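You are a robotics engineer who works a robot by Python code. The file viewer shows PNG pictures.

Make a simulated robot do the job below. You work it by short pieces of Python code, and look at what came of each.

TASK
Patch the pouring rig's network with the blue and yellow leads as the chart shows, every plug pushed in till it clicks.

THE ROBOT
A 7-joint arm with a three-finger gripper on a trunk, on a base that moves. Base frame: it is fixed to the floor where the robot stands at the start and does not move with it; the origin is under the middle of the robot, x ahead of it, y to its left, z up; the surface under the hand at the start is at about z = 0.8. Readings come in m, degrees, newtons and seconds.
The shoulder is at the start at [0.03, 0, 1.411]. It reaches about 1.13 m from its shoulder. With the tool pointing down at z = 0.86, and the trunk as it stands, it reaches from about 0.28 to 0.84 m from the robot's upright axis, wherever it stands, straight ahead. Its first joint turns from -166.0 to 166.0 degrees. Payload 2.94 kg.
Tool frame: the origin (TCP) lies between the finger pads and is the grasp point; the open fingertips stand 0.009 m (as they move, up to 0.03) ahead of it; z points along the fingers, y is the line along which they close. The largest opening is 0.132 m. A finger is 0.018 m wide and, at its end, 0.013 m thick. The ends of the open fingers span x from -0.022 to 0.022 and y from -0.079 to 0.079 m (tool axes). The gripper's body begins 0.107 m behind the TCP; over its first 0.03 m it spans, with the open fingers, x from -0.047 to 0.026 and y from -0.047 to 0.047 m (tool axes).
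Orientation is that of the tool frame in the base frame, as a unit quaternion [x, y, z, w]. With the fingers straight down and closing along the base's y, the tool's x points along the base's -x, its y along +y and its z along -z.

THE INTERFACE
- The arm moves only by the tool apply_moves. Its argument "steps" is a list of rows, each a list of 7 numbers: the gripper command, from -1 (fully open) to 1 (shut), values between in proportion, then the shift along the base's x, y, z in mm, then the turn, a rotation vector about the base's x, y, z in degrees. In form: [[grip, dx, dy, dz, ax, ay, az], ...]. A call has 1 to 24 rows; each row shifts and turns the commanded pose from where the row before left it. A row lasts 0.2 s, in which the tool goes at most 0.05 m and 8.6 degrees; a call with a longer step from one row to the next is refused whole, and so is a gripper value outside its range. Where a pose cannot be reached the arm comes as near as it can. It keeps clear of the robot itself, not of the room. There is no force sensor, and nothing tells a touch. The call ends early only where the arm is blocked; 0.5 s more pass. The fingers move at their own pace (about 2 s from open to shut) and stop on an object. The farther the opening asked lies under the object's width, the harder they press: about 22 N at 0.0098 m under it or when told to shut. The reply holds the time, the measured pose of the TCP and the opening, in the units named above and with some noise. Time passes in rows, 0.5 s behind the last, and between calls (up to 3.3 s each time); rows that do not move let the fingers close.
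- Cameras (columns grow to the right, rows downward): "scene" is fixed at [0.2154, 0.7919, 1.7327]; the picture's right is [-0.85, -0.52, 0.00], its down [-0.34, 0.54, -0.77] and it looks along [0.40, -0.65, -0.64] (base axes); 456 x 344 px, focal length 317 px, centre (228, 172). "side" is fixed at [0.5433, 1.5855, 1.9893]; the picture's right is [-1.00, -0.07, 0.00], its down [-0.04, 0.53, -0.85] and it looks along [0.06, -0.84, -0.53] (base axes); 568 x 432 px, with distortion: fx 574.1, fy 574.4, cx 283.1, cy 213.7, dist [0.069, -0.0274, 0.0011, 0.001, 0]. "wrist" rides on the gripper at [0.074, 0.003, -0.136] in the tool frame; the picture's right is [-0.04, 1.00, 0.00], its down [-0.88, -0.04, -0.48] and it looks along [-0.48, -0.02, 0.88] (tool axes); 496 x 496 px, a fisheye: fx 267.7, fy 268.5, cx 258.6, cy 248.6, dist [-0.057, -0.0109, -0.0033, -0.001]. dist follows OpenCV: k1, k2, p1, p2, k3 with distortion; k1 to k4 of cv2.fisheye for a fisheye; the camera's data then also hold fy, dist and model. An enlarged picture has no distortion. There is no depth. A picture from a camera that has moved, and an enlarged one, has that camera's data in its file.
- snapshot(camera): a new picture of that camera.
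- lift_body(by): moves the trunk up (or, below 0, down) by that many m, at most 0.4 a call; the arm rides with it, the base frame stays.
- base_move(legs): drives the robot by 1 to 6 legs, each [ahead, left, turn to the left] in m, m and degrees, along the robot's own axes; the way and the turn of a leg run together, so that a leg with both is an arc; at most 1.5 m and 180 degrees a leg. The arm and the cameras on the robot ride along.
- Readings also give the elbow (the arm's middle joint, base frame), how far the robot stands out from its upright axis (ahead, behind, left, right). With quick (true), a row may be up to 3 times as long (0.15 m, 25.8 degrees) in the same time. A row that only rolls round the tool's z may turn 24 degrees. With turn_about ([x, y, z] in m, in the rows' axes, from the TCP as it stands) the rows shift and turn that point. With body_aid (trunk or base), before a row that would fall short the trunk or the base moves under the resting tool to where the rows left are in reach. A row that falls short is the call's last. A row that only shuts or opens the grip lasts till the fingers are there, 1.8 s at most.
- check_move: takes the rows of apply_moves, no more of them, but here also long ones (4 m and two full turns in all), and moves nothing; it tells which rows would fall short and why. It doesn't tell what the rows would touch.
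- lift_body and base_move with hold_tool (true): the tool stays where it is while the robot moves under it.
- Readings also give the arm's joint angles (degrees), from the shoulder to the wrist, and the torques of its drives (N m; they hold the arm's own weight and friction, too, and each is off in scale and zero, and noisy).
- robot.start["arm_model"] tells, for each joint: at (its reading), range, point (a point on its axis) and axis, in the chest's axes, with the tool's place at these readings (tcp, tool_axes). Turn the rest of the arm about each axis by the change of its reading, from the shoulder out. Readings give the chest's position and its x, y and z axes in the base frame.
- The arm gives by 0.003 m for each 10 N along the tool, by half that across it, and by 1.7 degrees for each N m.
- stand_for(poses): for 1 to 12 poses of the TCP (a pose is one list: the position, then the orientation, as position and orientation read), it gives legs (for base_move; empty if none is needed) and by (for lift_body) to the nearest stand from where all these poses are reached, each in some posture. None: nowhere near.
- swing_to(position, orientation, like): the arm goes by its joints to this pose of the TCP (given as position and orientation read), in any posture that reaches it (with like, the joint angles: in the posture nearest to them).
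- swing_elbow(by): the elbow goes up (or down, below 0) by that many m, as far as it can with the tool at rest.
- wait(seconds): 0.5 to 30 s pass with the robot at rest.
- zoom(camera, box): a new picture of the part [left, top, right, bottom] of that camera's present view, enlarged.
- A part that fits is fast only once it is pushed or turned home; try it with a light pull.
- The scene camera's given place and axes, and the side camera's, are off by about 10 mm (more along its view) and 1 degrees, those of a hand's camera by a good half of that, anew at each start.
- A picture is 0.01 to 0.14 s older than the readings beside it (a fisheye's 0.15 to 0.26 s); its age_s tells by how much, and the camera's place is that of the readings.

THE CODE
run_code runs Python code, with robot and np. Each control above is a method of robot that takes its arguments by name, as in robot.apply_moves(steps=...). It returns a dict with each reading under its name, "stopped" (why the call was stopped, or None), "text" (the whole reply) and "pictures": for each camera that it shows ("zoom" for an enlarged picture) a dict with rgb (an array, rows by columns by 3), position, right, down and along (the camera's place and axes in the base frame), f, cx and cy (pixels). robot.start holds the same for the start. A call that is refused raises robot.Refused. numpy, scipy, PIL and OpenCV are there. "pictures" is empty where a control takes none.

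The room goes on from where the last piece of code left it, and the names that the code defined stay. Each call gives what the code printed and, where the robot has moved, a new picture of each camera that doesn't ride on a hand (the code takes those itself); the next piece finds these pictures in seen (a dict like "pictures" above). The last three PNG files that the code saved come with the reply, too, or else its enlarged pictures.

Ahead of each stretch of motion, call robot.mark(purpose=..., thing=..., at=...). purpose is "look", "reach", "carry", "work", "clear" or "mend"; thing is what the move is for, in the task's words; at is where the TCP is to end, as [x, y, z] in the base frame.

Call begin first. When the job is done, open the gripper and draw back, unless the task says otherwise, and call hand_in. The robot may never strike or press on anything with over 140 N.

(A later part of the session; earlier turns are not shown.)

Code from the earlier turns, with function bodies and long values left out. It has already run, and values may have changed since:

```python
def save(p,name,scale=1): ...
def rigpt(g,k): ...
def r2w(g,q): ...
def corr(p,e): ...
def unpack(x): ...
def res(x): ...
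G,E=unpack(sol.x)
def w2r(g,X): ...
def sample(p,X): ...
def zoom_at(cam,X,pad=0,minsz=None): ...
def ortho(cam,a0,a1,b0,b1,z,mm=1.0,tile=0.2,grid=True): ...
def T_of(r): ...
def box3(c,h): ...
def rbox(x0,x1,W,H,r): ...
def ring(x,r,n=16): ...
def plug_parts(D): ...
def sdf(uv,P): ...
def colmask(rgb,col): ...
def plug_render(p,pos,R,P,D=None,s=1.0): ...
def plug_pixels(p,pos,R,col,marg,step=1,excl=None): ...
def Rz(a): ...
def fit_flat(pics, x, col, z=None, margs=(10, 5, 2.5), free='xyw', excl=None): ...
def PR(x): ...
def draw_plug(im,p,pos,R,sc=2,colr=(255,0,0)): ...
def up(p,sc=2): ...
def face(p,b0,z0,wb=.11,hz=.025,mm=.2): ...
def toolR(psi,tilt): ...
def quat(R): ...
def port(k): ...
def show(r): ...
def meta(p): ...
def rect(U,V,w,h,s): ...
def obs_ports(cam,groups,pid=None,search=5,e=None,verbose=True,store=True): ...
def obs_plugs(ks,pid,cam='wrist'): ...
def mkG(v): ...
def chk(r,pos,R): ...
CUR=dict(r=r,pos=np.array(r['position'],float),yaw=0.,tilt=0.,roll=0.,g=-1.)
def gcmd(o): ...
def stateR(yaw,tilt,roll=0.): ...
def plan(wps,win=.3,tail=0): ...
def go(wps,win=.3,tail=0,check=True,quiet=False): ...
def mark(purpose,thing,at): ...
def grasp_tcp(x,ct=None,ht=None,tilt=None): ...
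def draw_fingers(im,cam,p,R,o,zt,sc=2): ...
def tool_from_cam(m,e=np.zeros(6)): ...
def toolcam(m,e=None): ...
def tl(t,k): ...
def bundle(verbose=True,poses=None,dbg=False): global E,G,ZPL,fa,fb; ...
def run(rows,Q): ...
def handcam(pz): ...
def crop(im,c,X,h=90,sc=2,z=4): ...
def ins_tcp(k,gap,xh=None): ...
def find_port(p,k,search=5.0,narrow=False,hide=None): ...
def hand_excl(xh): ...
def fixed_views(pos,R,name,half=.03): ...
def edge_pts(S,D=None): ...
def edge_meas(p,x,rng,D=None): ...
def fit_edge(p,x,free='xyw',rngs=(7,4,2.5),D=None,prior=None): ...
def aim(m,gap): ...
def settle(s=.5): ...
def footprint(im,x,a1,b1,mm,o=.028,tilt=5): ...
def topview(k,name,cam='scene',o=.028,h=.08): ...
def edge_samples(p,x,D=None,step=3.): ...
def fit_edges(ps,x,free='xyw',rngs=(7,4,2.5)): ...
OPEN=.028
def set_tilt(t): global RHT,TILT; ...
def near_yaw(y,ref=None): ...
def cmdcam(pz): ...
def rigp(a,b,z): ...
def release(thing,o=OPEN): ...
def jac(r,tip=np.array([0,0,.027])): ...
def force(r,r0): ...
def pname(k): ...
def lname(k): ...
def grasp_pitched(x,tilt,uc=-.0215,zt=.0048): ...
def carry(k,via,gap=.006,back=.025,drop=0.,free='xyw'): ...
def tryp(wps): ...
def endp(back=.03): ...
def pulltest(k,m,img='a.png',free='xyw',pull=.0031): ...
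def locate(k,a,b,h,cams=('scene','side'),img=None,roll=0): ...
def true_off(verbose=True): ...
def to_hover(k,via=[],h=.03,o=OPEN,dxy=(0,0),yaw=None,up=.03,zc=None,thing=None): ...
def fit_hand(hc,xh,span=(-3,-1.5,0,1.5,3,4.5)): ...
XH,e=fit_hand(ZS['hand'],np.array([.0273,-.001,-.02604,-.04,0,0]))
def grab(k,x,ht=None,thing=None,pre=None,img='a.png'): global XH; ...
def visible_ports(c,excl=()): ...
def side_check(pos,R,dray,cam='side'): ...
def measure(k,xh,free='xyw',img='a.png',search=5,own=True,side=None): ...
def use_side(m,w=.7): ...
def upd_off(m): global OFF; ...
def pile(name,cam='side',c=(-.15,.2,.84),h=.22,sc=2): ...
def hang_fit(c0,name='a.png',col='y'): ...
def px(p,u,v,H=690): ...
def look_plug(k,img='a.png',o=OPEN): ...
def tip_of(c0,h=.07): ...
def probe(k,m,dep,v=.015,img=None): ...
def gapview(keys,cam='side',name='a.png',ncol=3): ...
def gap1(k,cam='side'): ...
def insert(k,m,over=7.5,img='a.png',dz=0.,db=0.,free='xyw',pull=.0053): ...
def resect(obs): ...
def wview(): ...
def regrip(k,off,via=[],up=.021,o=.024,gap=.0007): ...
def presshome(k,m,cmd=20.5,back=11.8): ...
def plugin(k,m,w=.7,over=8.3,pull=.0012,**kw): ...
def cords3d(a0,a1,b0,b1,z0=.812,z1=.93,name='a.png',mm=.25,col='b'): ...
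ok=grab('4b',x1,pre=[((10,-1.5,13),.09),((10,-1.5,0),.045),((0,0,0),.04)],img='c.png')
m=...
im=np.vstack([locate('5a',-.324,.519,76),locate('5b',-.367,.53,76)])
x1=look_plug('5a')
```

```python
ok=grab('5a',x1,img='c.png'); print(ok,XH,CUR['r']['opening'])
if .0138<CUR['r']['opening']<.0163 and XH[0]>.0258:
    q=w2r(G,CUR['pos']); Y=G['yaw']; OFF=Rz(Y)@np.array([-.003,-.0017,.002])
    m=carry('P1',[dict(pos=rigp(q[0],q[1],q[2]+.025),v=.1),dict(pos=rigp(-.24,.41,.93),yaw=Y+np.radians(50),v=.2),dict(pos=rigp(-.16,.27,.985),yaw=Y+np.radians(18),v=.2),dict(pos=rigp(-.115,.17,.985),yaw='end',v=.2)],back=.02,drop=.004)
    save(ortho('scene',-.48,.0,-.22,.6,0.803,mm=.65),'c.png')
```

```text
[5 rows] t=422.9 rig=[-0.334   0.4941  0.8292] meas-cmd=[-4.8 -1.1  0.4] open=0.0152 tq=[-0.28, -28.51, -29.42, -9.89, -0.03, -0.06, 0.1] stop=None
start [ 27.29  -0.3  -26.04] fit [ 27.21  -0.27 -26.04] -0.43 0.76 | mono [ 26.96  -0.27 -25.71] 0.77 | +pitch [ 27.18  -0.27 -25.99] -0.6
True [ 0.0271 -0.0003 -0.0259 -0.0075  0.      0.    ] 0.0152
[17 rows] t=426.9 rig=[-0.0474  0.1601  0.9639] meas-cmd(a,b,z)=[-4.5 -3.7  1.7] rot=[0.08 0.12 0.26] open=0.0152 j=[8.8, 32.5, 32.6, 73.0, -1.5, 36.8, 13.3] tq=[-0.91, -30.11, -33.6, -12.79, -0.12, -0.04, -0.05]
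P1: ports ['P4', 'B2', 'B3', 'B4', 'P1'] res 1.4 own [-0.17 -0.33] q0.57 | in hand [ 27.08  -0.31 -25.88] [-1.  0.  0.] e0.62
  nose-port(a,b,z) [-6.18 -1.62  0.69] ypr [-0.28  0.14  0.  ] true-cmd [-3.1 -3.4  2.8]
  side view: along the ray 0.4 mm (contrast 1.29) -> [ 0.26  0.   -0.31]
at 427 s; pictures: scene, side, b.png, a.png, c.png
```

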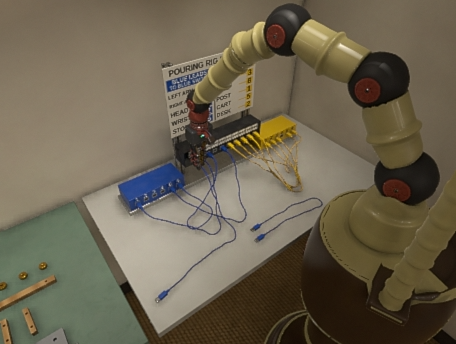

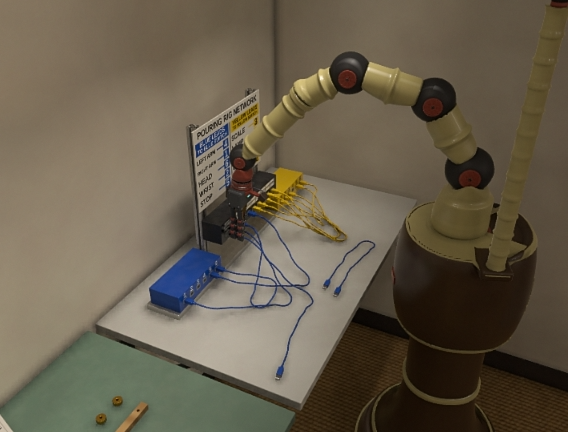

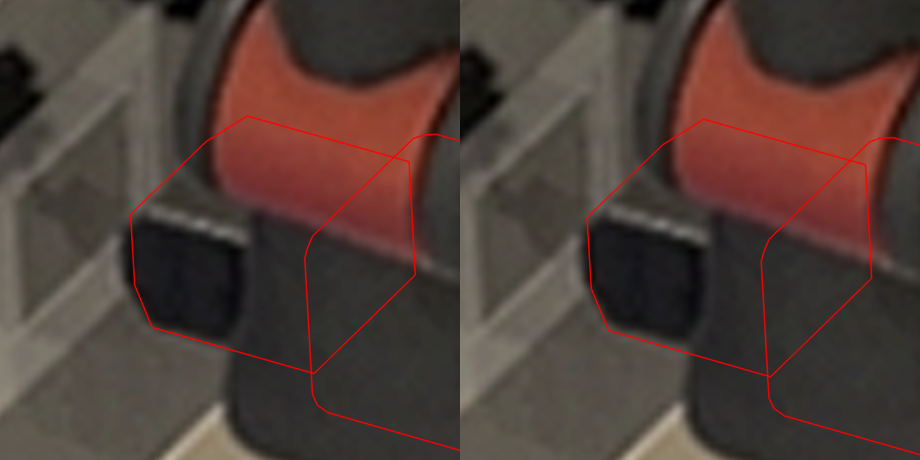

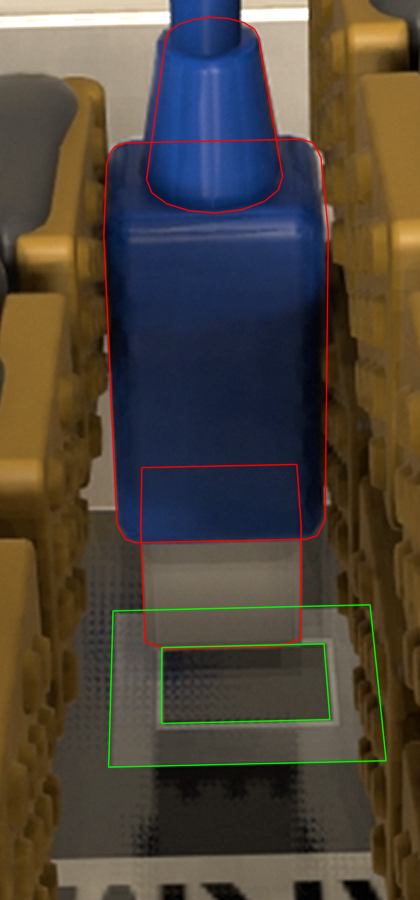

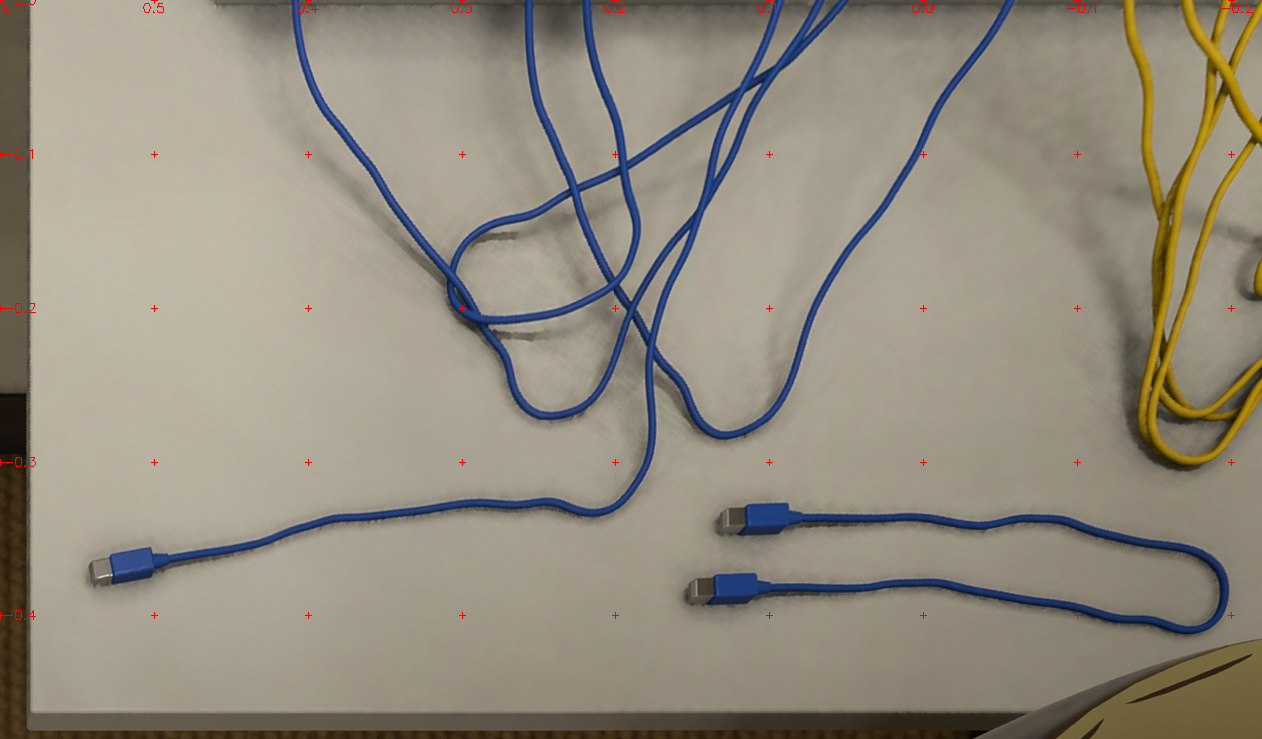

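```python
q=plugin('P1',m,w=.9,img='c.png',pull=.0015)
if 'ok' not in q and q['dn'][0]>12.5:
    im=locate('5b',-.37,.53,99,img='b.png')
    release('blue lead',.024)
    OFF=Rz(G['yaw'])@np.array([-.004,-.0018,.0018])
    to_hover('5b',via=[dict(pos=rigp(-.10,.21,1.0),yaw=G['yaw']+np.radians(15),g=gcmd(OPEN))],zc=.895,up=.028)
    x1=look_plug('5b')
```

```text
entering [ 3.6 -0.6 -0.2]
home [17.7  0.9 -2.2] -4.97
cmd 11.3 F [-3.8  0.2  3.4] [-4.  -0.1  3.3] j6 1.07 1.1 nose [13.1   0.22 -0.57] ypr [-0.62  0.07  0.1 ] inhand 27.39 open 0.0152
5b [-0.3715  0.5286  0.805 ] hd 102.8 col 0.12 edge 0.81 | free dz 0.3 p -0.5 r 3.4 e 0.86
released 0.0242 432.9 [-1.24, -30.09, -33.68, -13.66, -0.09, 0.04, -0.03]
[17 rows] t=437.5 rig=[-0.3648  0.5016  0.8597] meas-cmd(a,b,z)=[-3.4 -2.2  0.5] rot=[-0.02  0.2   0.38] open=0.0277 j=[-31.4, 32.7, 41.8, 77.9, 9.7, 24.4, -58.8] tq=[-0.82, -27.33, -30.1, -9.76, 0.0, 0.15, -0.02]
5b shift in plug axes [0.32 2.39 0.  ] dyaw -0.25 e 0.62 mono dz -2.56
at 438 s; pictures: scene, side, c.png, b.png, a.png
```

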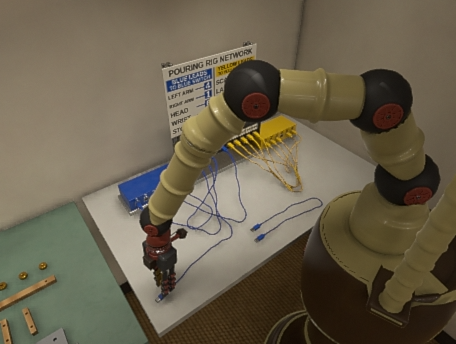

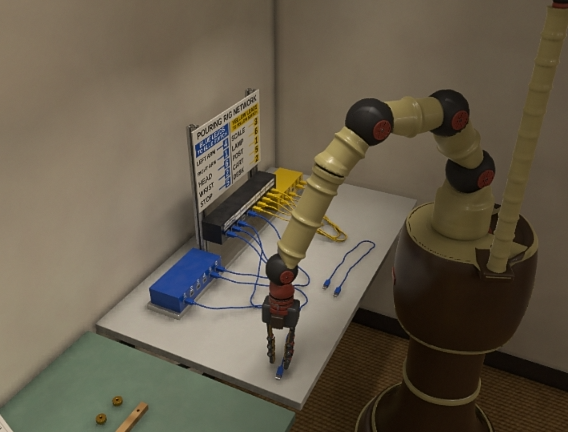

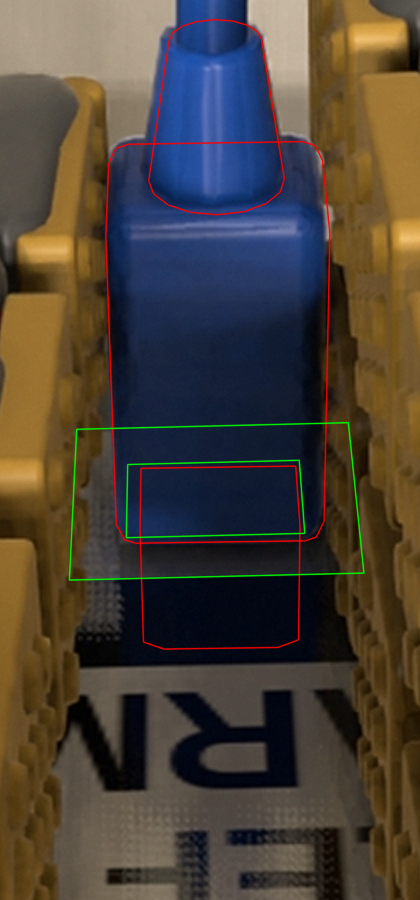

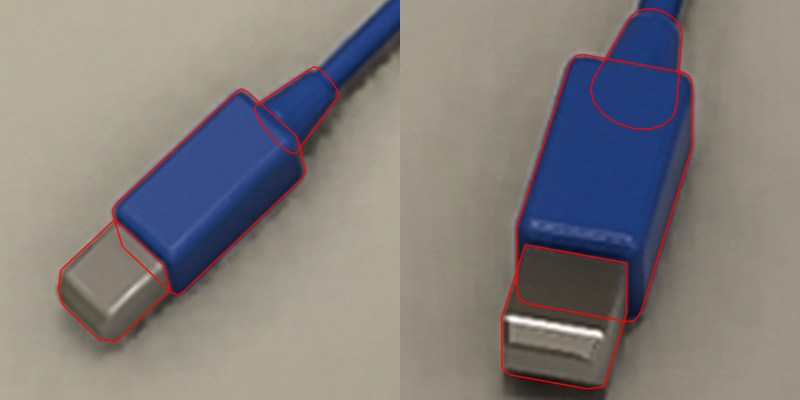

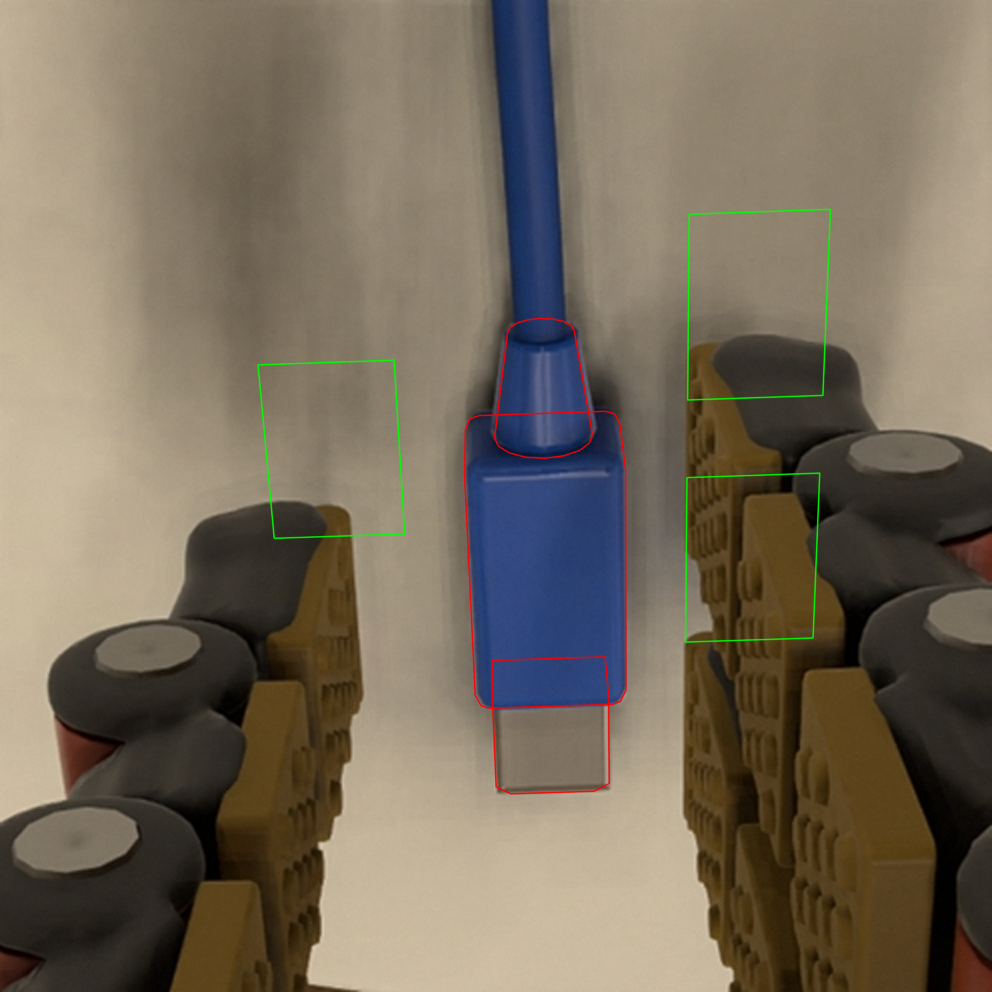

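```python
ok=grab('5b',x1,img='c.png'); print(ok,XH,CUR['r']['opening'])
if .0138<CUR['r']['opening']<.0163 and XH[0]>.0258:
    q=w2r(G,CUR['pos']); Y=G['yaw']; OFF=Rz(Y)@np.array([-.0028,-.0017,.0017])
    m=carry('B4',[dict(pos=rigp(q[0],q[1],q[2]+.025),v=.1),dict(pos=rigp(-.26,.45,.94),yaw=Y+np.radians(60),v=.2),dict(pos=rigp(-.125,.32,.925),yaw='end',v=.2)],back=.018,drop=.008)
    save(ortho('scene',-.48,.0,-.22,.6,0.803,mm=.65),'c.png')
```

```text
[5 rows] t=439.9 rig=[-0.3672  0.5012  0.8301] meas-cmd=[-3.2 -2.3  0.9] open=0.0152 tq=[-0.54, -28.55, -28.69, -9.26, 0.05, 0.02, -0.04] stop=None
start [ 27.29  -0.3  -26.04] fit [ 26.7   -0.49 -26.04] -1.08 0.74 | mono [ 26.56  -0.48 -25.86] 0.73 | +pitch [ 26.64  -0.48 -25.95] -0.2
True [ 0.0266 -0.0005 -0.0259 -0.0188  0.      0.    ] 0.0152
[20 rows] t=444.2 rig=[-0.0448  0.3098  0.8751] meas-cmd(a,b,z)=[-2.2 -4.1  2.4] rot=[-0.19  0.19  0.19] open=0.0152 j=[-3.3, 47.8, 29.9, 60.6, -3.4, 37.2, 26.4] tq=[-0.08, -33.3, -34.29, -12.54, 0.0, -0.07, -0.05]
B4: ports ['B2', 'B4'] res 0.1 own [-0.33  0.01] q0.46 | in hand [ 26.68  -0.4  -25.95] [-1.1  0.   0. ] e0.62
  nose-port(a,b,z) [-4.04 -0.47  0.27] ypr [ 0.06  0.1  -0.21] true-cmd [-0.8 -2.2  2. ]
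  side view: along the ray 0.1 mm (contrast 1.21) -> [ 0.06  0.   -0.08]
at 445 s; pictures: scene, side, b.png, a.png, c.png
```

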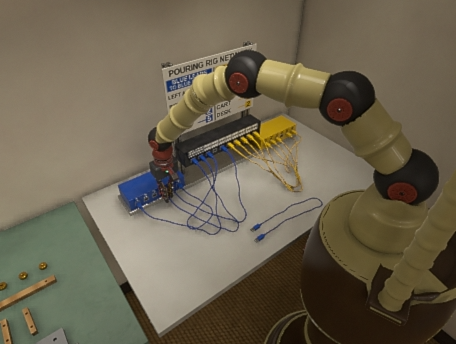

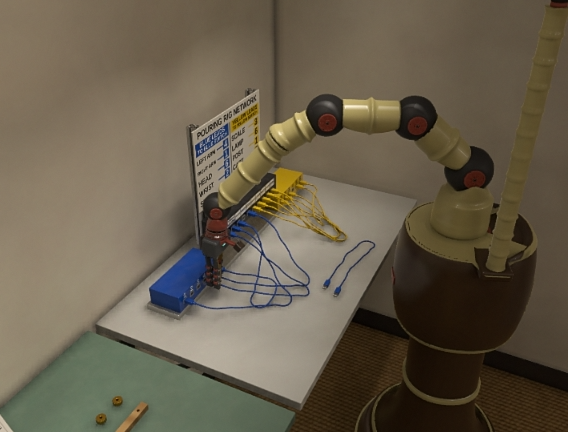

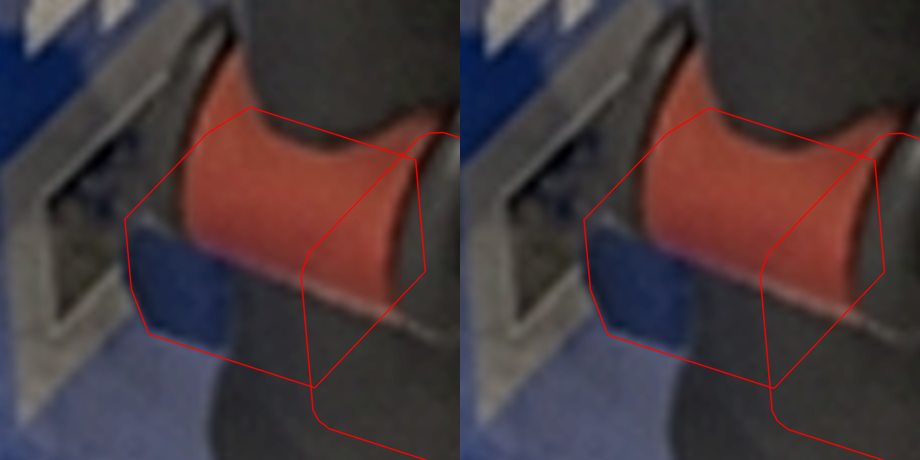

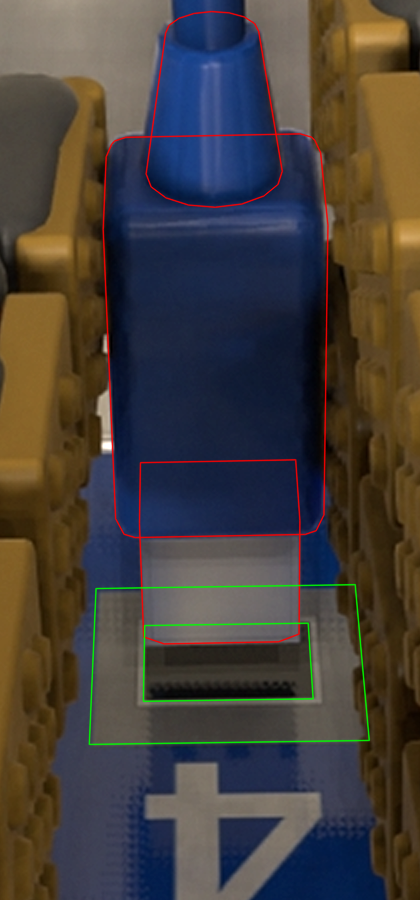

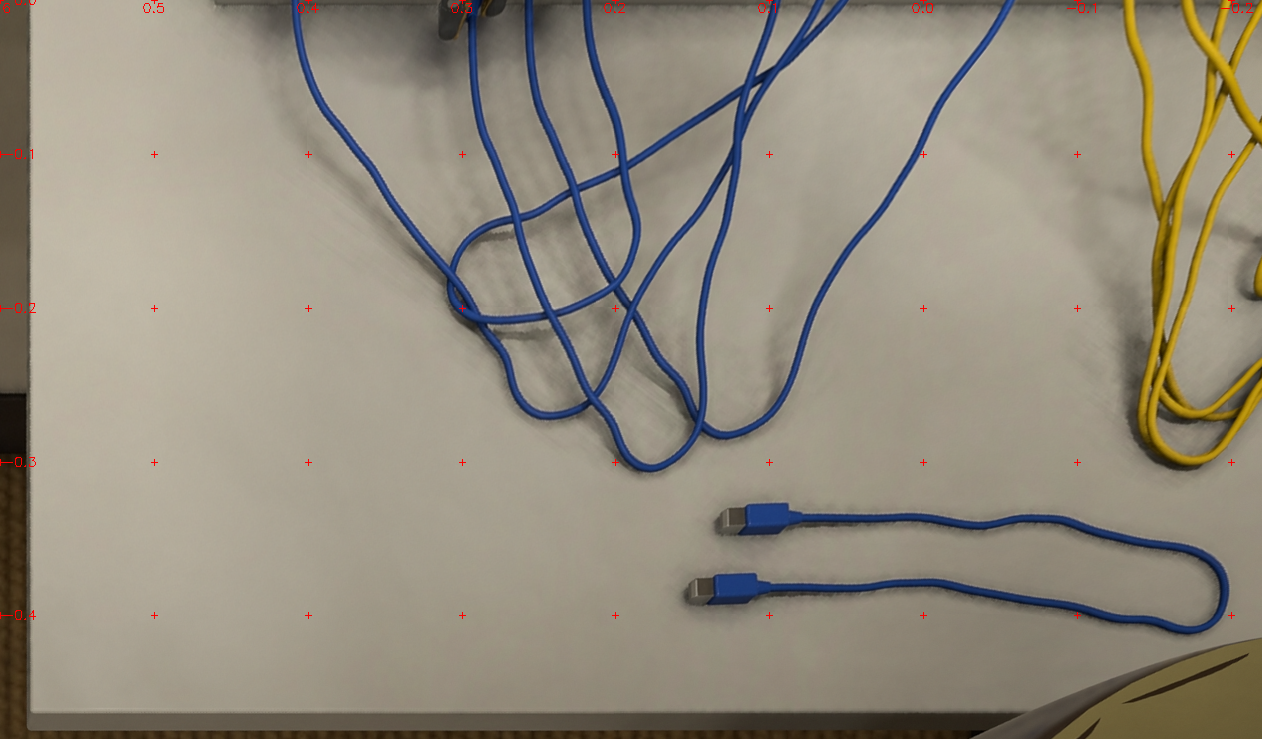

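```python
q=plugin('B4',m,w=.7,pull=.0015)
for k in ['B1','P1','P2','P3','P5','P6','P7','P8','P9','P10']:
    o=[]
    for cam in('side','scene'):
        try: o.append(tuple(map(float,gap1(k,cam))))
        except Exception as e: o.append(None)
    print(k,o)
save(robot.zoom(camera='wrist',box=[150,200,370,330])['pictures']['zoom'],'b.png',2)
```

```text
entering [ 3.4 -0.1  0. ]
home [19.5  1.2 -2.9] -5.16
cmd 11.3 F [-3.5  0.2  1.7] [-5.3  0.4  3. ] j6 0.96 1.33 nose [13.18  0.52 -0.73] ypr [ 0.43  0.04 -0.14] inhand 26.92 open 0.0152
B1 [(1.16, 0.02, -1.15), (0.36, -0.3, -0.66)]
P1 [(-0.58, -1.24, -0.66), (1.26, 0.32, -0.95)]
P2 [(1.21, 0.34, -0.87), (1.32, 0.36, -0.97)]
P3 [(1.29, 0.34, -0.94), (1.87, 0.55, -1.31)]
P5 [(1.25, 0.33, -0.93), (1.62, 0.6, -1.02)]
P6 [(1.42, 0.18, -1.24), (1.81, 0.57, -1.24)]
P7 [(1.37, 0.31, -1.05), (1.44, 0.36, -1.08)]
P8 [(1.65, 0.35, -1.3), (1.98, 0.24, -1.74)]
P9 [(1.35, 0.16, -1.18), (1.84, 0.29, -1.56)]
P10 [(1.18, 0.08, -1.09), (1.67, 0.23, -1.44)]
at 448 s; pictures: scene, side, a.png, b.png
```

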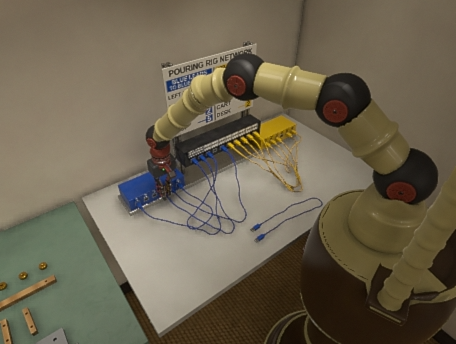

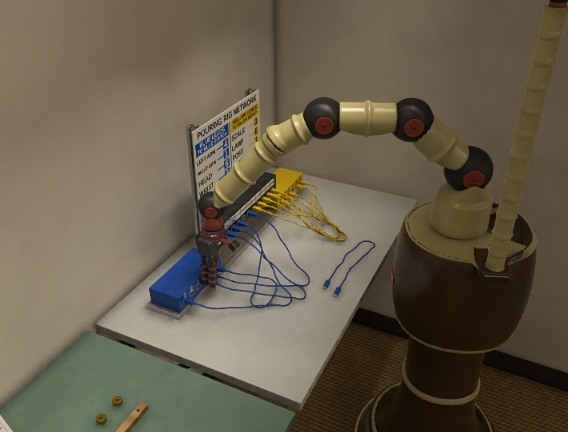

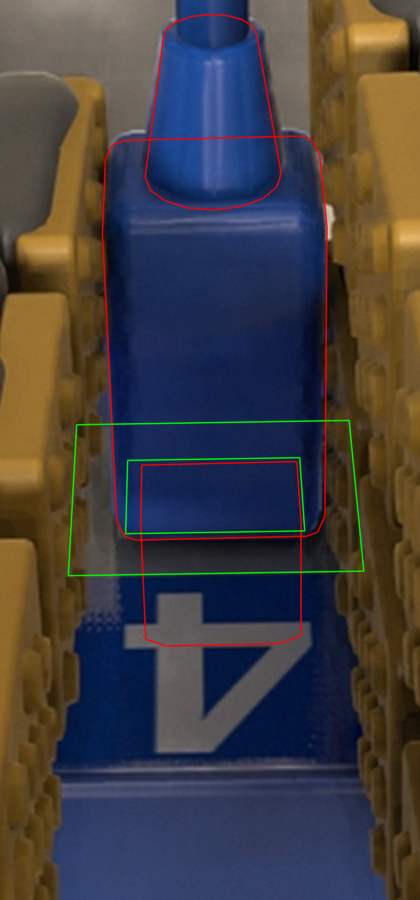

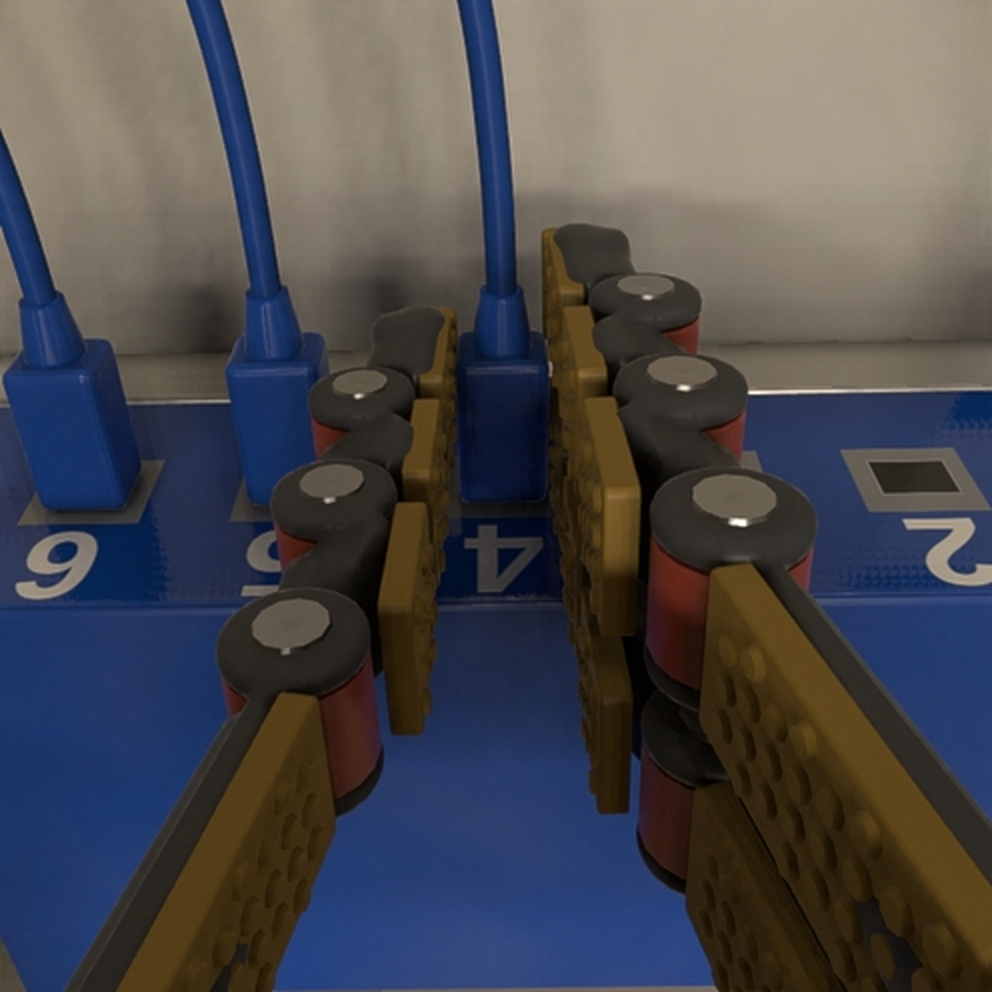

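```python
p=robot.zoom(camera='wrist',box=[145,160,280,250])['pictures']['zoom']; pc=corr(p,E['wrist'])
im=np.clip(up(p,3)*1.6,0,255).astype(np.uint8); save(im,'a.png')
q0=w2r(G,port('B5')); A=np.arange(.006,-.048,-.0001); B=np.arange(.335,.22,-.0001)
X=r2w(G,np.stack(np.broadcast_arrays(A[:,None],B[None,:],q0[2]+.0063),-1))
p=robot.zoom(camera='wrist',box=[145,215,285,300])['pictures']['zoom']; pc=corr(p,E['wrist'])
im=np.clip(sample(pc,X)[0]*1.8,0,255).astype(np.uint8); save(im,'b.png')
```

```text
at 448 s; pictures: a.png, b.png
```

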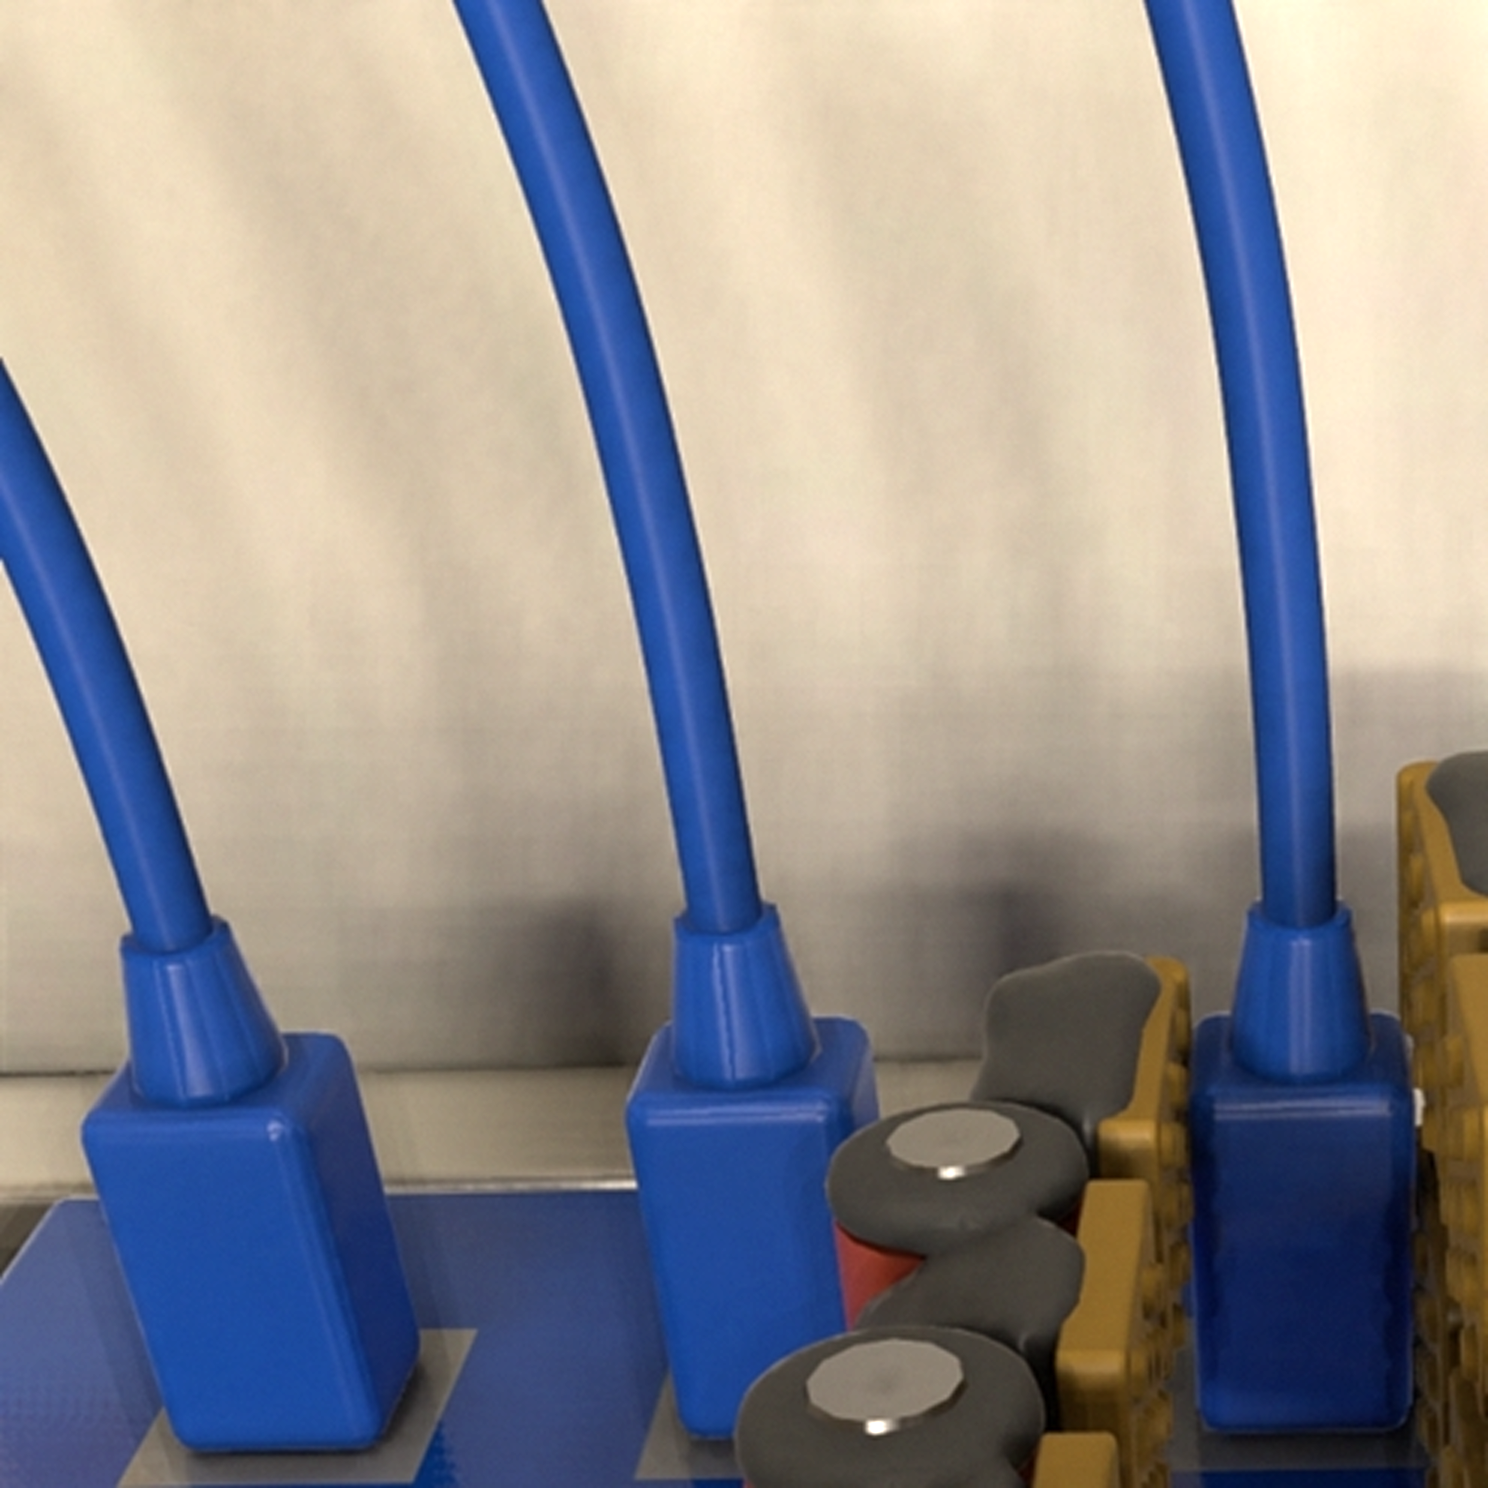

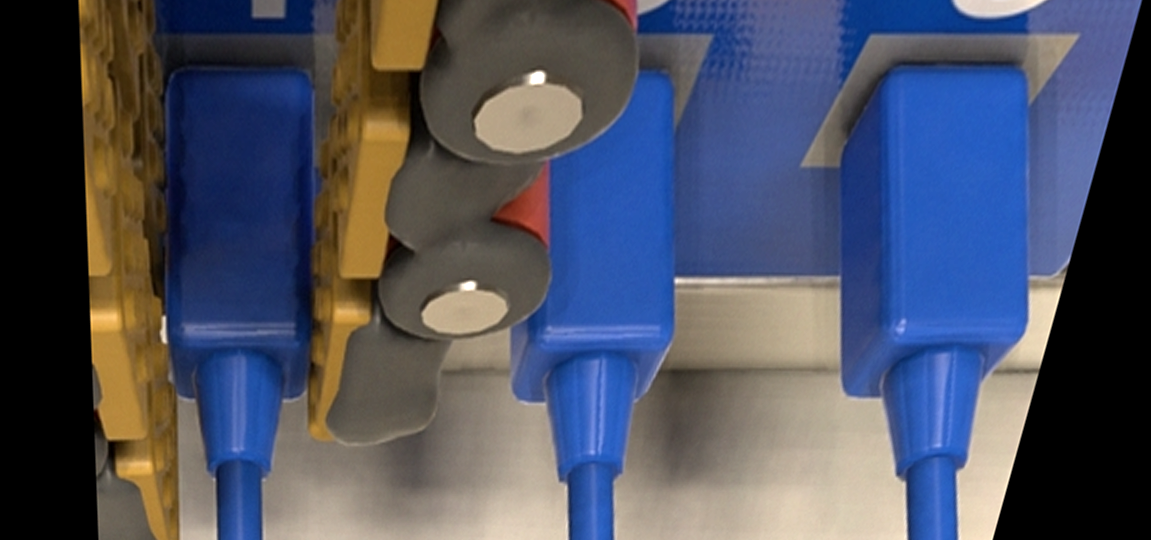

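```python
release('blue lead',.024)
m=regrip('B5',(-2.,-2.,1.0),gap=.0005)
if .014<CUR['r']['opening']<.0165:
    save(presshome('B5',m,21.5,12.2),'c.png')
    im=locate('6a',-.339,.12,92,img='b.png')
```

```text
released 0.0239 449.1 [-0.72, -33.99, -34.27, -12.74, 0.0, -0.1, 0.01]
[6 rows] t=451.2 rig=[-0.0312  0.2762  0.874 ] meas-cmd=[-4.4 -2.   0.5] open=0.0155 tq=[-0.48, -33.57, -34.37, -13.05, -0.01, 0.05, -0.07] stop=None
B5 home [20.   0.4 -4.3] -5.31
pull [ 0.5 -1.7  2.2] 0.04
6a [-0.339   0.1195  0.805 ] hd 91.8 col 0.13 edge 0.84 | free dz 0.1 p -0.5 r 2.8 e 0.92
at 453 s; pictures: scene, side, c.png, b.png
```

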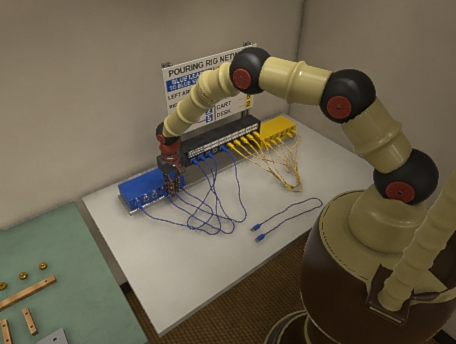

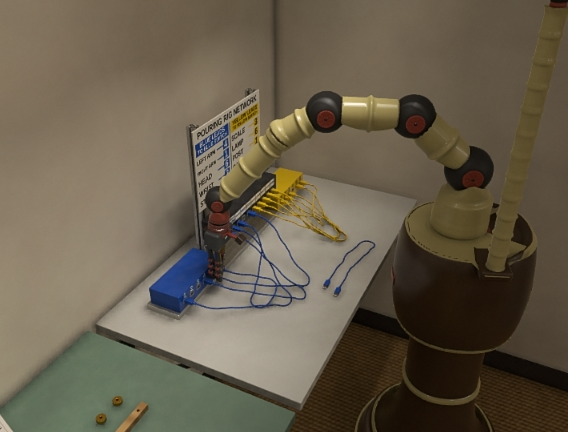

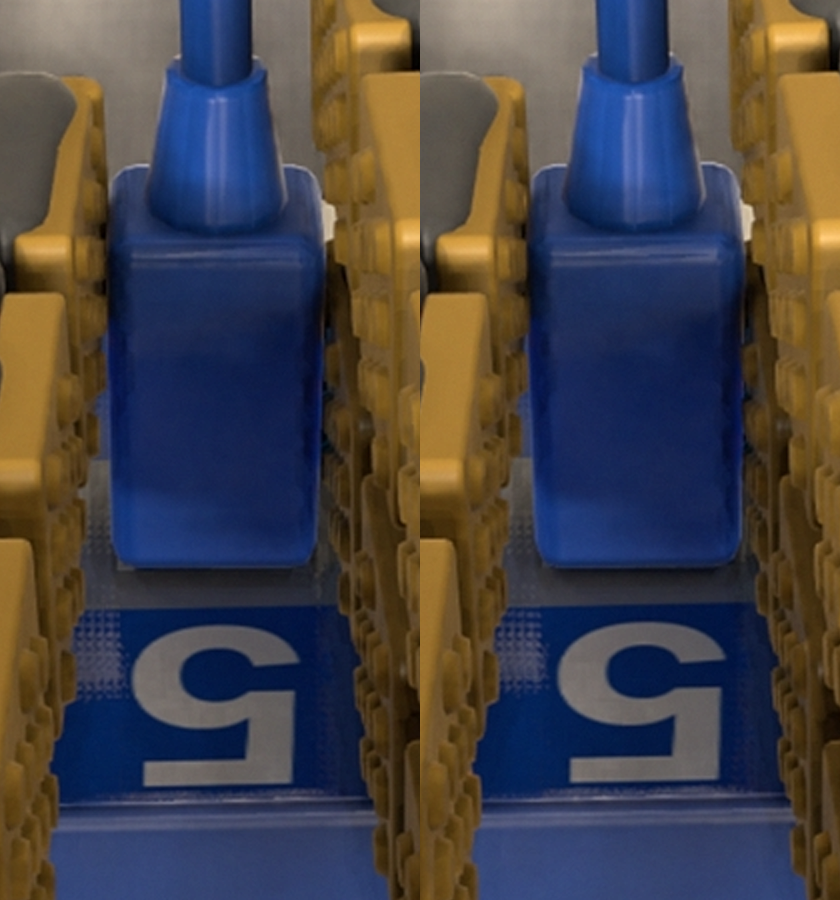

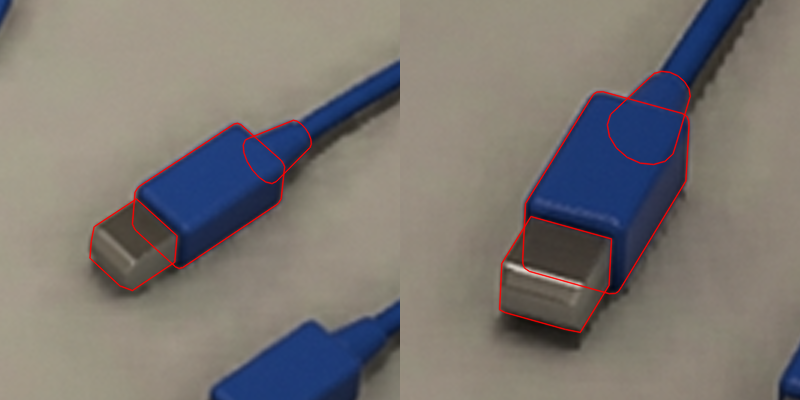

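```python
release('blue lead',.024)
OFF=Rz(G['yaw'])@np.array([-.004,-.002,.0025])
to_hover('6a',via=[dict(pos=rigp(-.17,.25,.95),yaw=G['yaw']+np.radians(35),g=gcmd(OPEN))],zc=.90,up=.028)
x1=look_plug('6a')
```

```text
released 0.0239 454.0 [-0.63, -33.24, -33.7, -12.8, -0.16, -0.02, 0.07]
[16 rows] t=458.4 rig=[-0.3368  0.0931  0.8601] meas-cmd(a,b,z)=[-2.7 -1.1  1.6] rot=[-0.04  0.29  0.05] open=0.028 j=[13.0, 5.7, 65.5, 96.8, 23.9, 12.4, -106.5] tq=[-0.12, -16.76, -25.19, -5.46, -0.18, 0.39, 0.05]
6a shift in plug axes [-1.97  2.2   0.  ] dyaw 0.34 e 0.57 mono dz -4.04
at 459 s; pictures: scene, side, a.png
```

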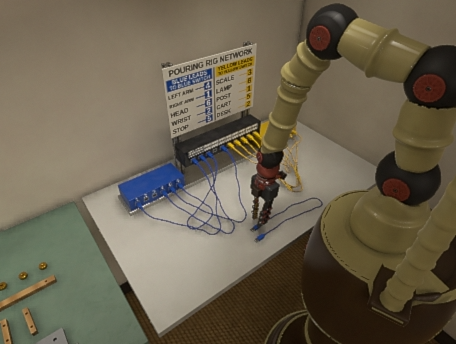

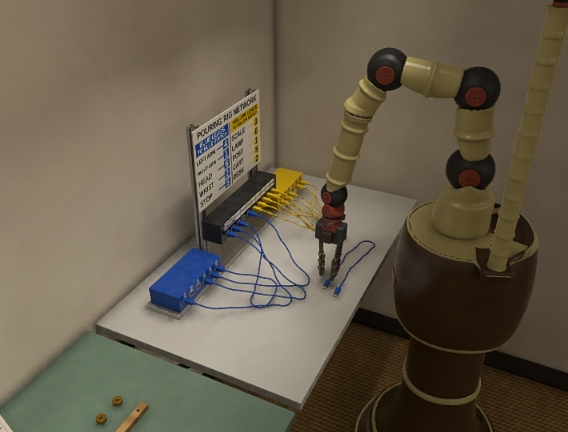

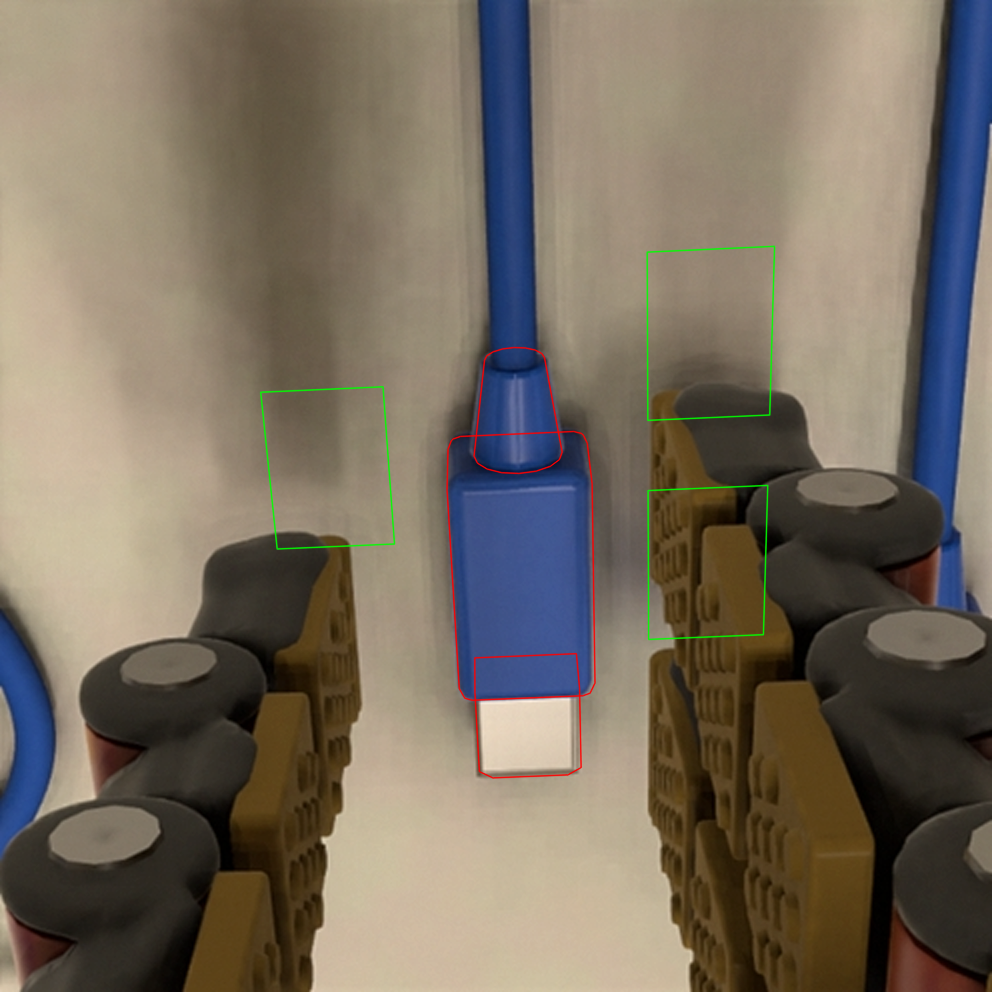

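```python
ok=grab('6a',x1,img='c.png'); print(ok,XH,CUR['r']['opening'])
if .0138<CUR['r']['opening']<.0163 and XH[0]>.0258:
    q=w2r(G,CUR['pos']); Y=G['yaw']; OFF=Rz(Y)@np.array([-.003,-.0017,.0017])
    m=carry('P4',[dict(pos=rigp(q[0],q[1],q[2]+.025),v=.1),dict(pos=rigp(-.26,.14,.95),yaw=Y+np.radians(58),v=.2),dict(pos=rigp(-.12,.062,1.0),yaw='end',v=.2)],back=.018,drop=.008)
    save(ortho('scene',-.48,.0,-.22,.6,0.803,mm=.65),'c.png')
```

```text
[5 rows] t=460.9 rig=[-0.3392  0.0901  0.8309] meas-cmd=[-3.1 -2.2  2.4] open=0.0152 tq=[-0.2, -18.15, -24.69, -5.7, 0.12, -0.03, -0.09] stop=None
start [ 27.29  -0.3  -26.04] fit [ 28.18  -0.28 -26.04] -0.33 0.71 | mono [ 27.81  -0.28 -25.57] 0.71 | +pitch [ 27.95  -0.28 -25.72] -0.6
True [ 0.028  -0.0003 -0.0258 -0.0057  0.      0.    ] 0.0152
[18 rows] t=465.7 rig=[-0.0471  0.0542  0.9636] meas-cmd(a,b,z)=[-3.3 -1.6  1.2] rot=[0.08 0.12 0.47] open=0.0152 j=[18.1, 31.8, 30.8, 77.5, -0.2, 34.7, 3.0] tq=[-0.25, -29.31, -32.34, -12.84, 0.08, -0.06, -0.03]
P4: ports ['B3'] res 0.0 own [-0.31 -0.69] q0.78 | in hand [ 28.02  -0.31 -25.81] [-1.  0.  0.] e0.60
  nose-port(a,b,z) [-6.15  0.42  0.72] ypr [-0.22  0.13  0.1 ] true-cmd [-3.1 -1.4  2.5]
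  side view: along the ray 0.9 mm (contrast 1.23) -> [ 0.58  0.   -0.69]
at 466 s; pictures: scene, side, b.png, a.png, c.png
```

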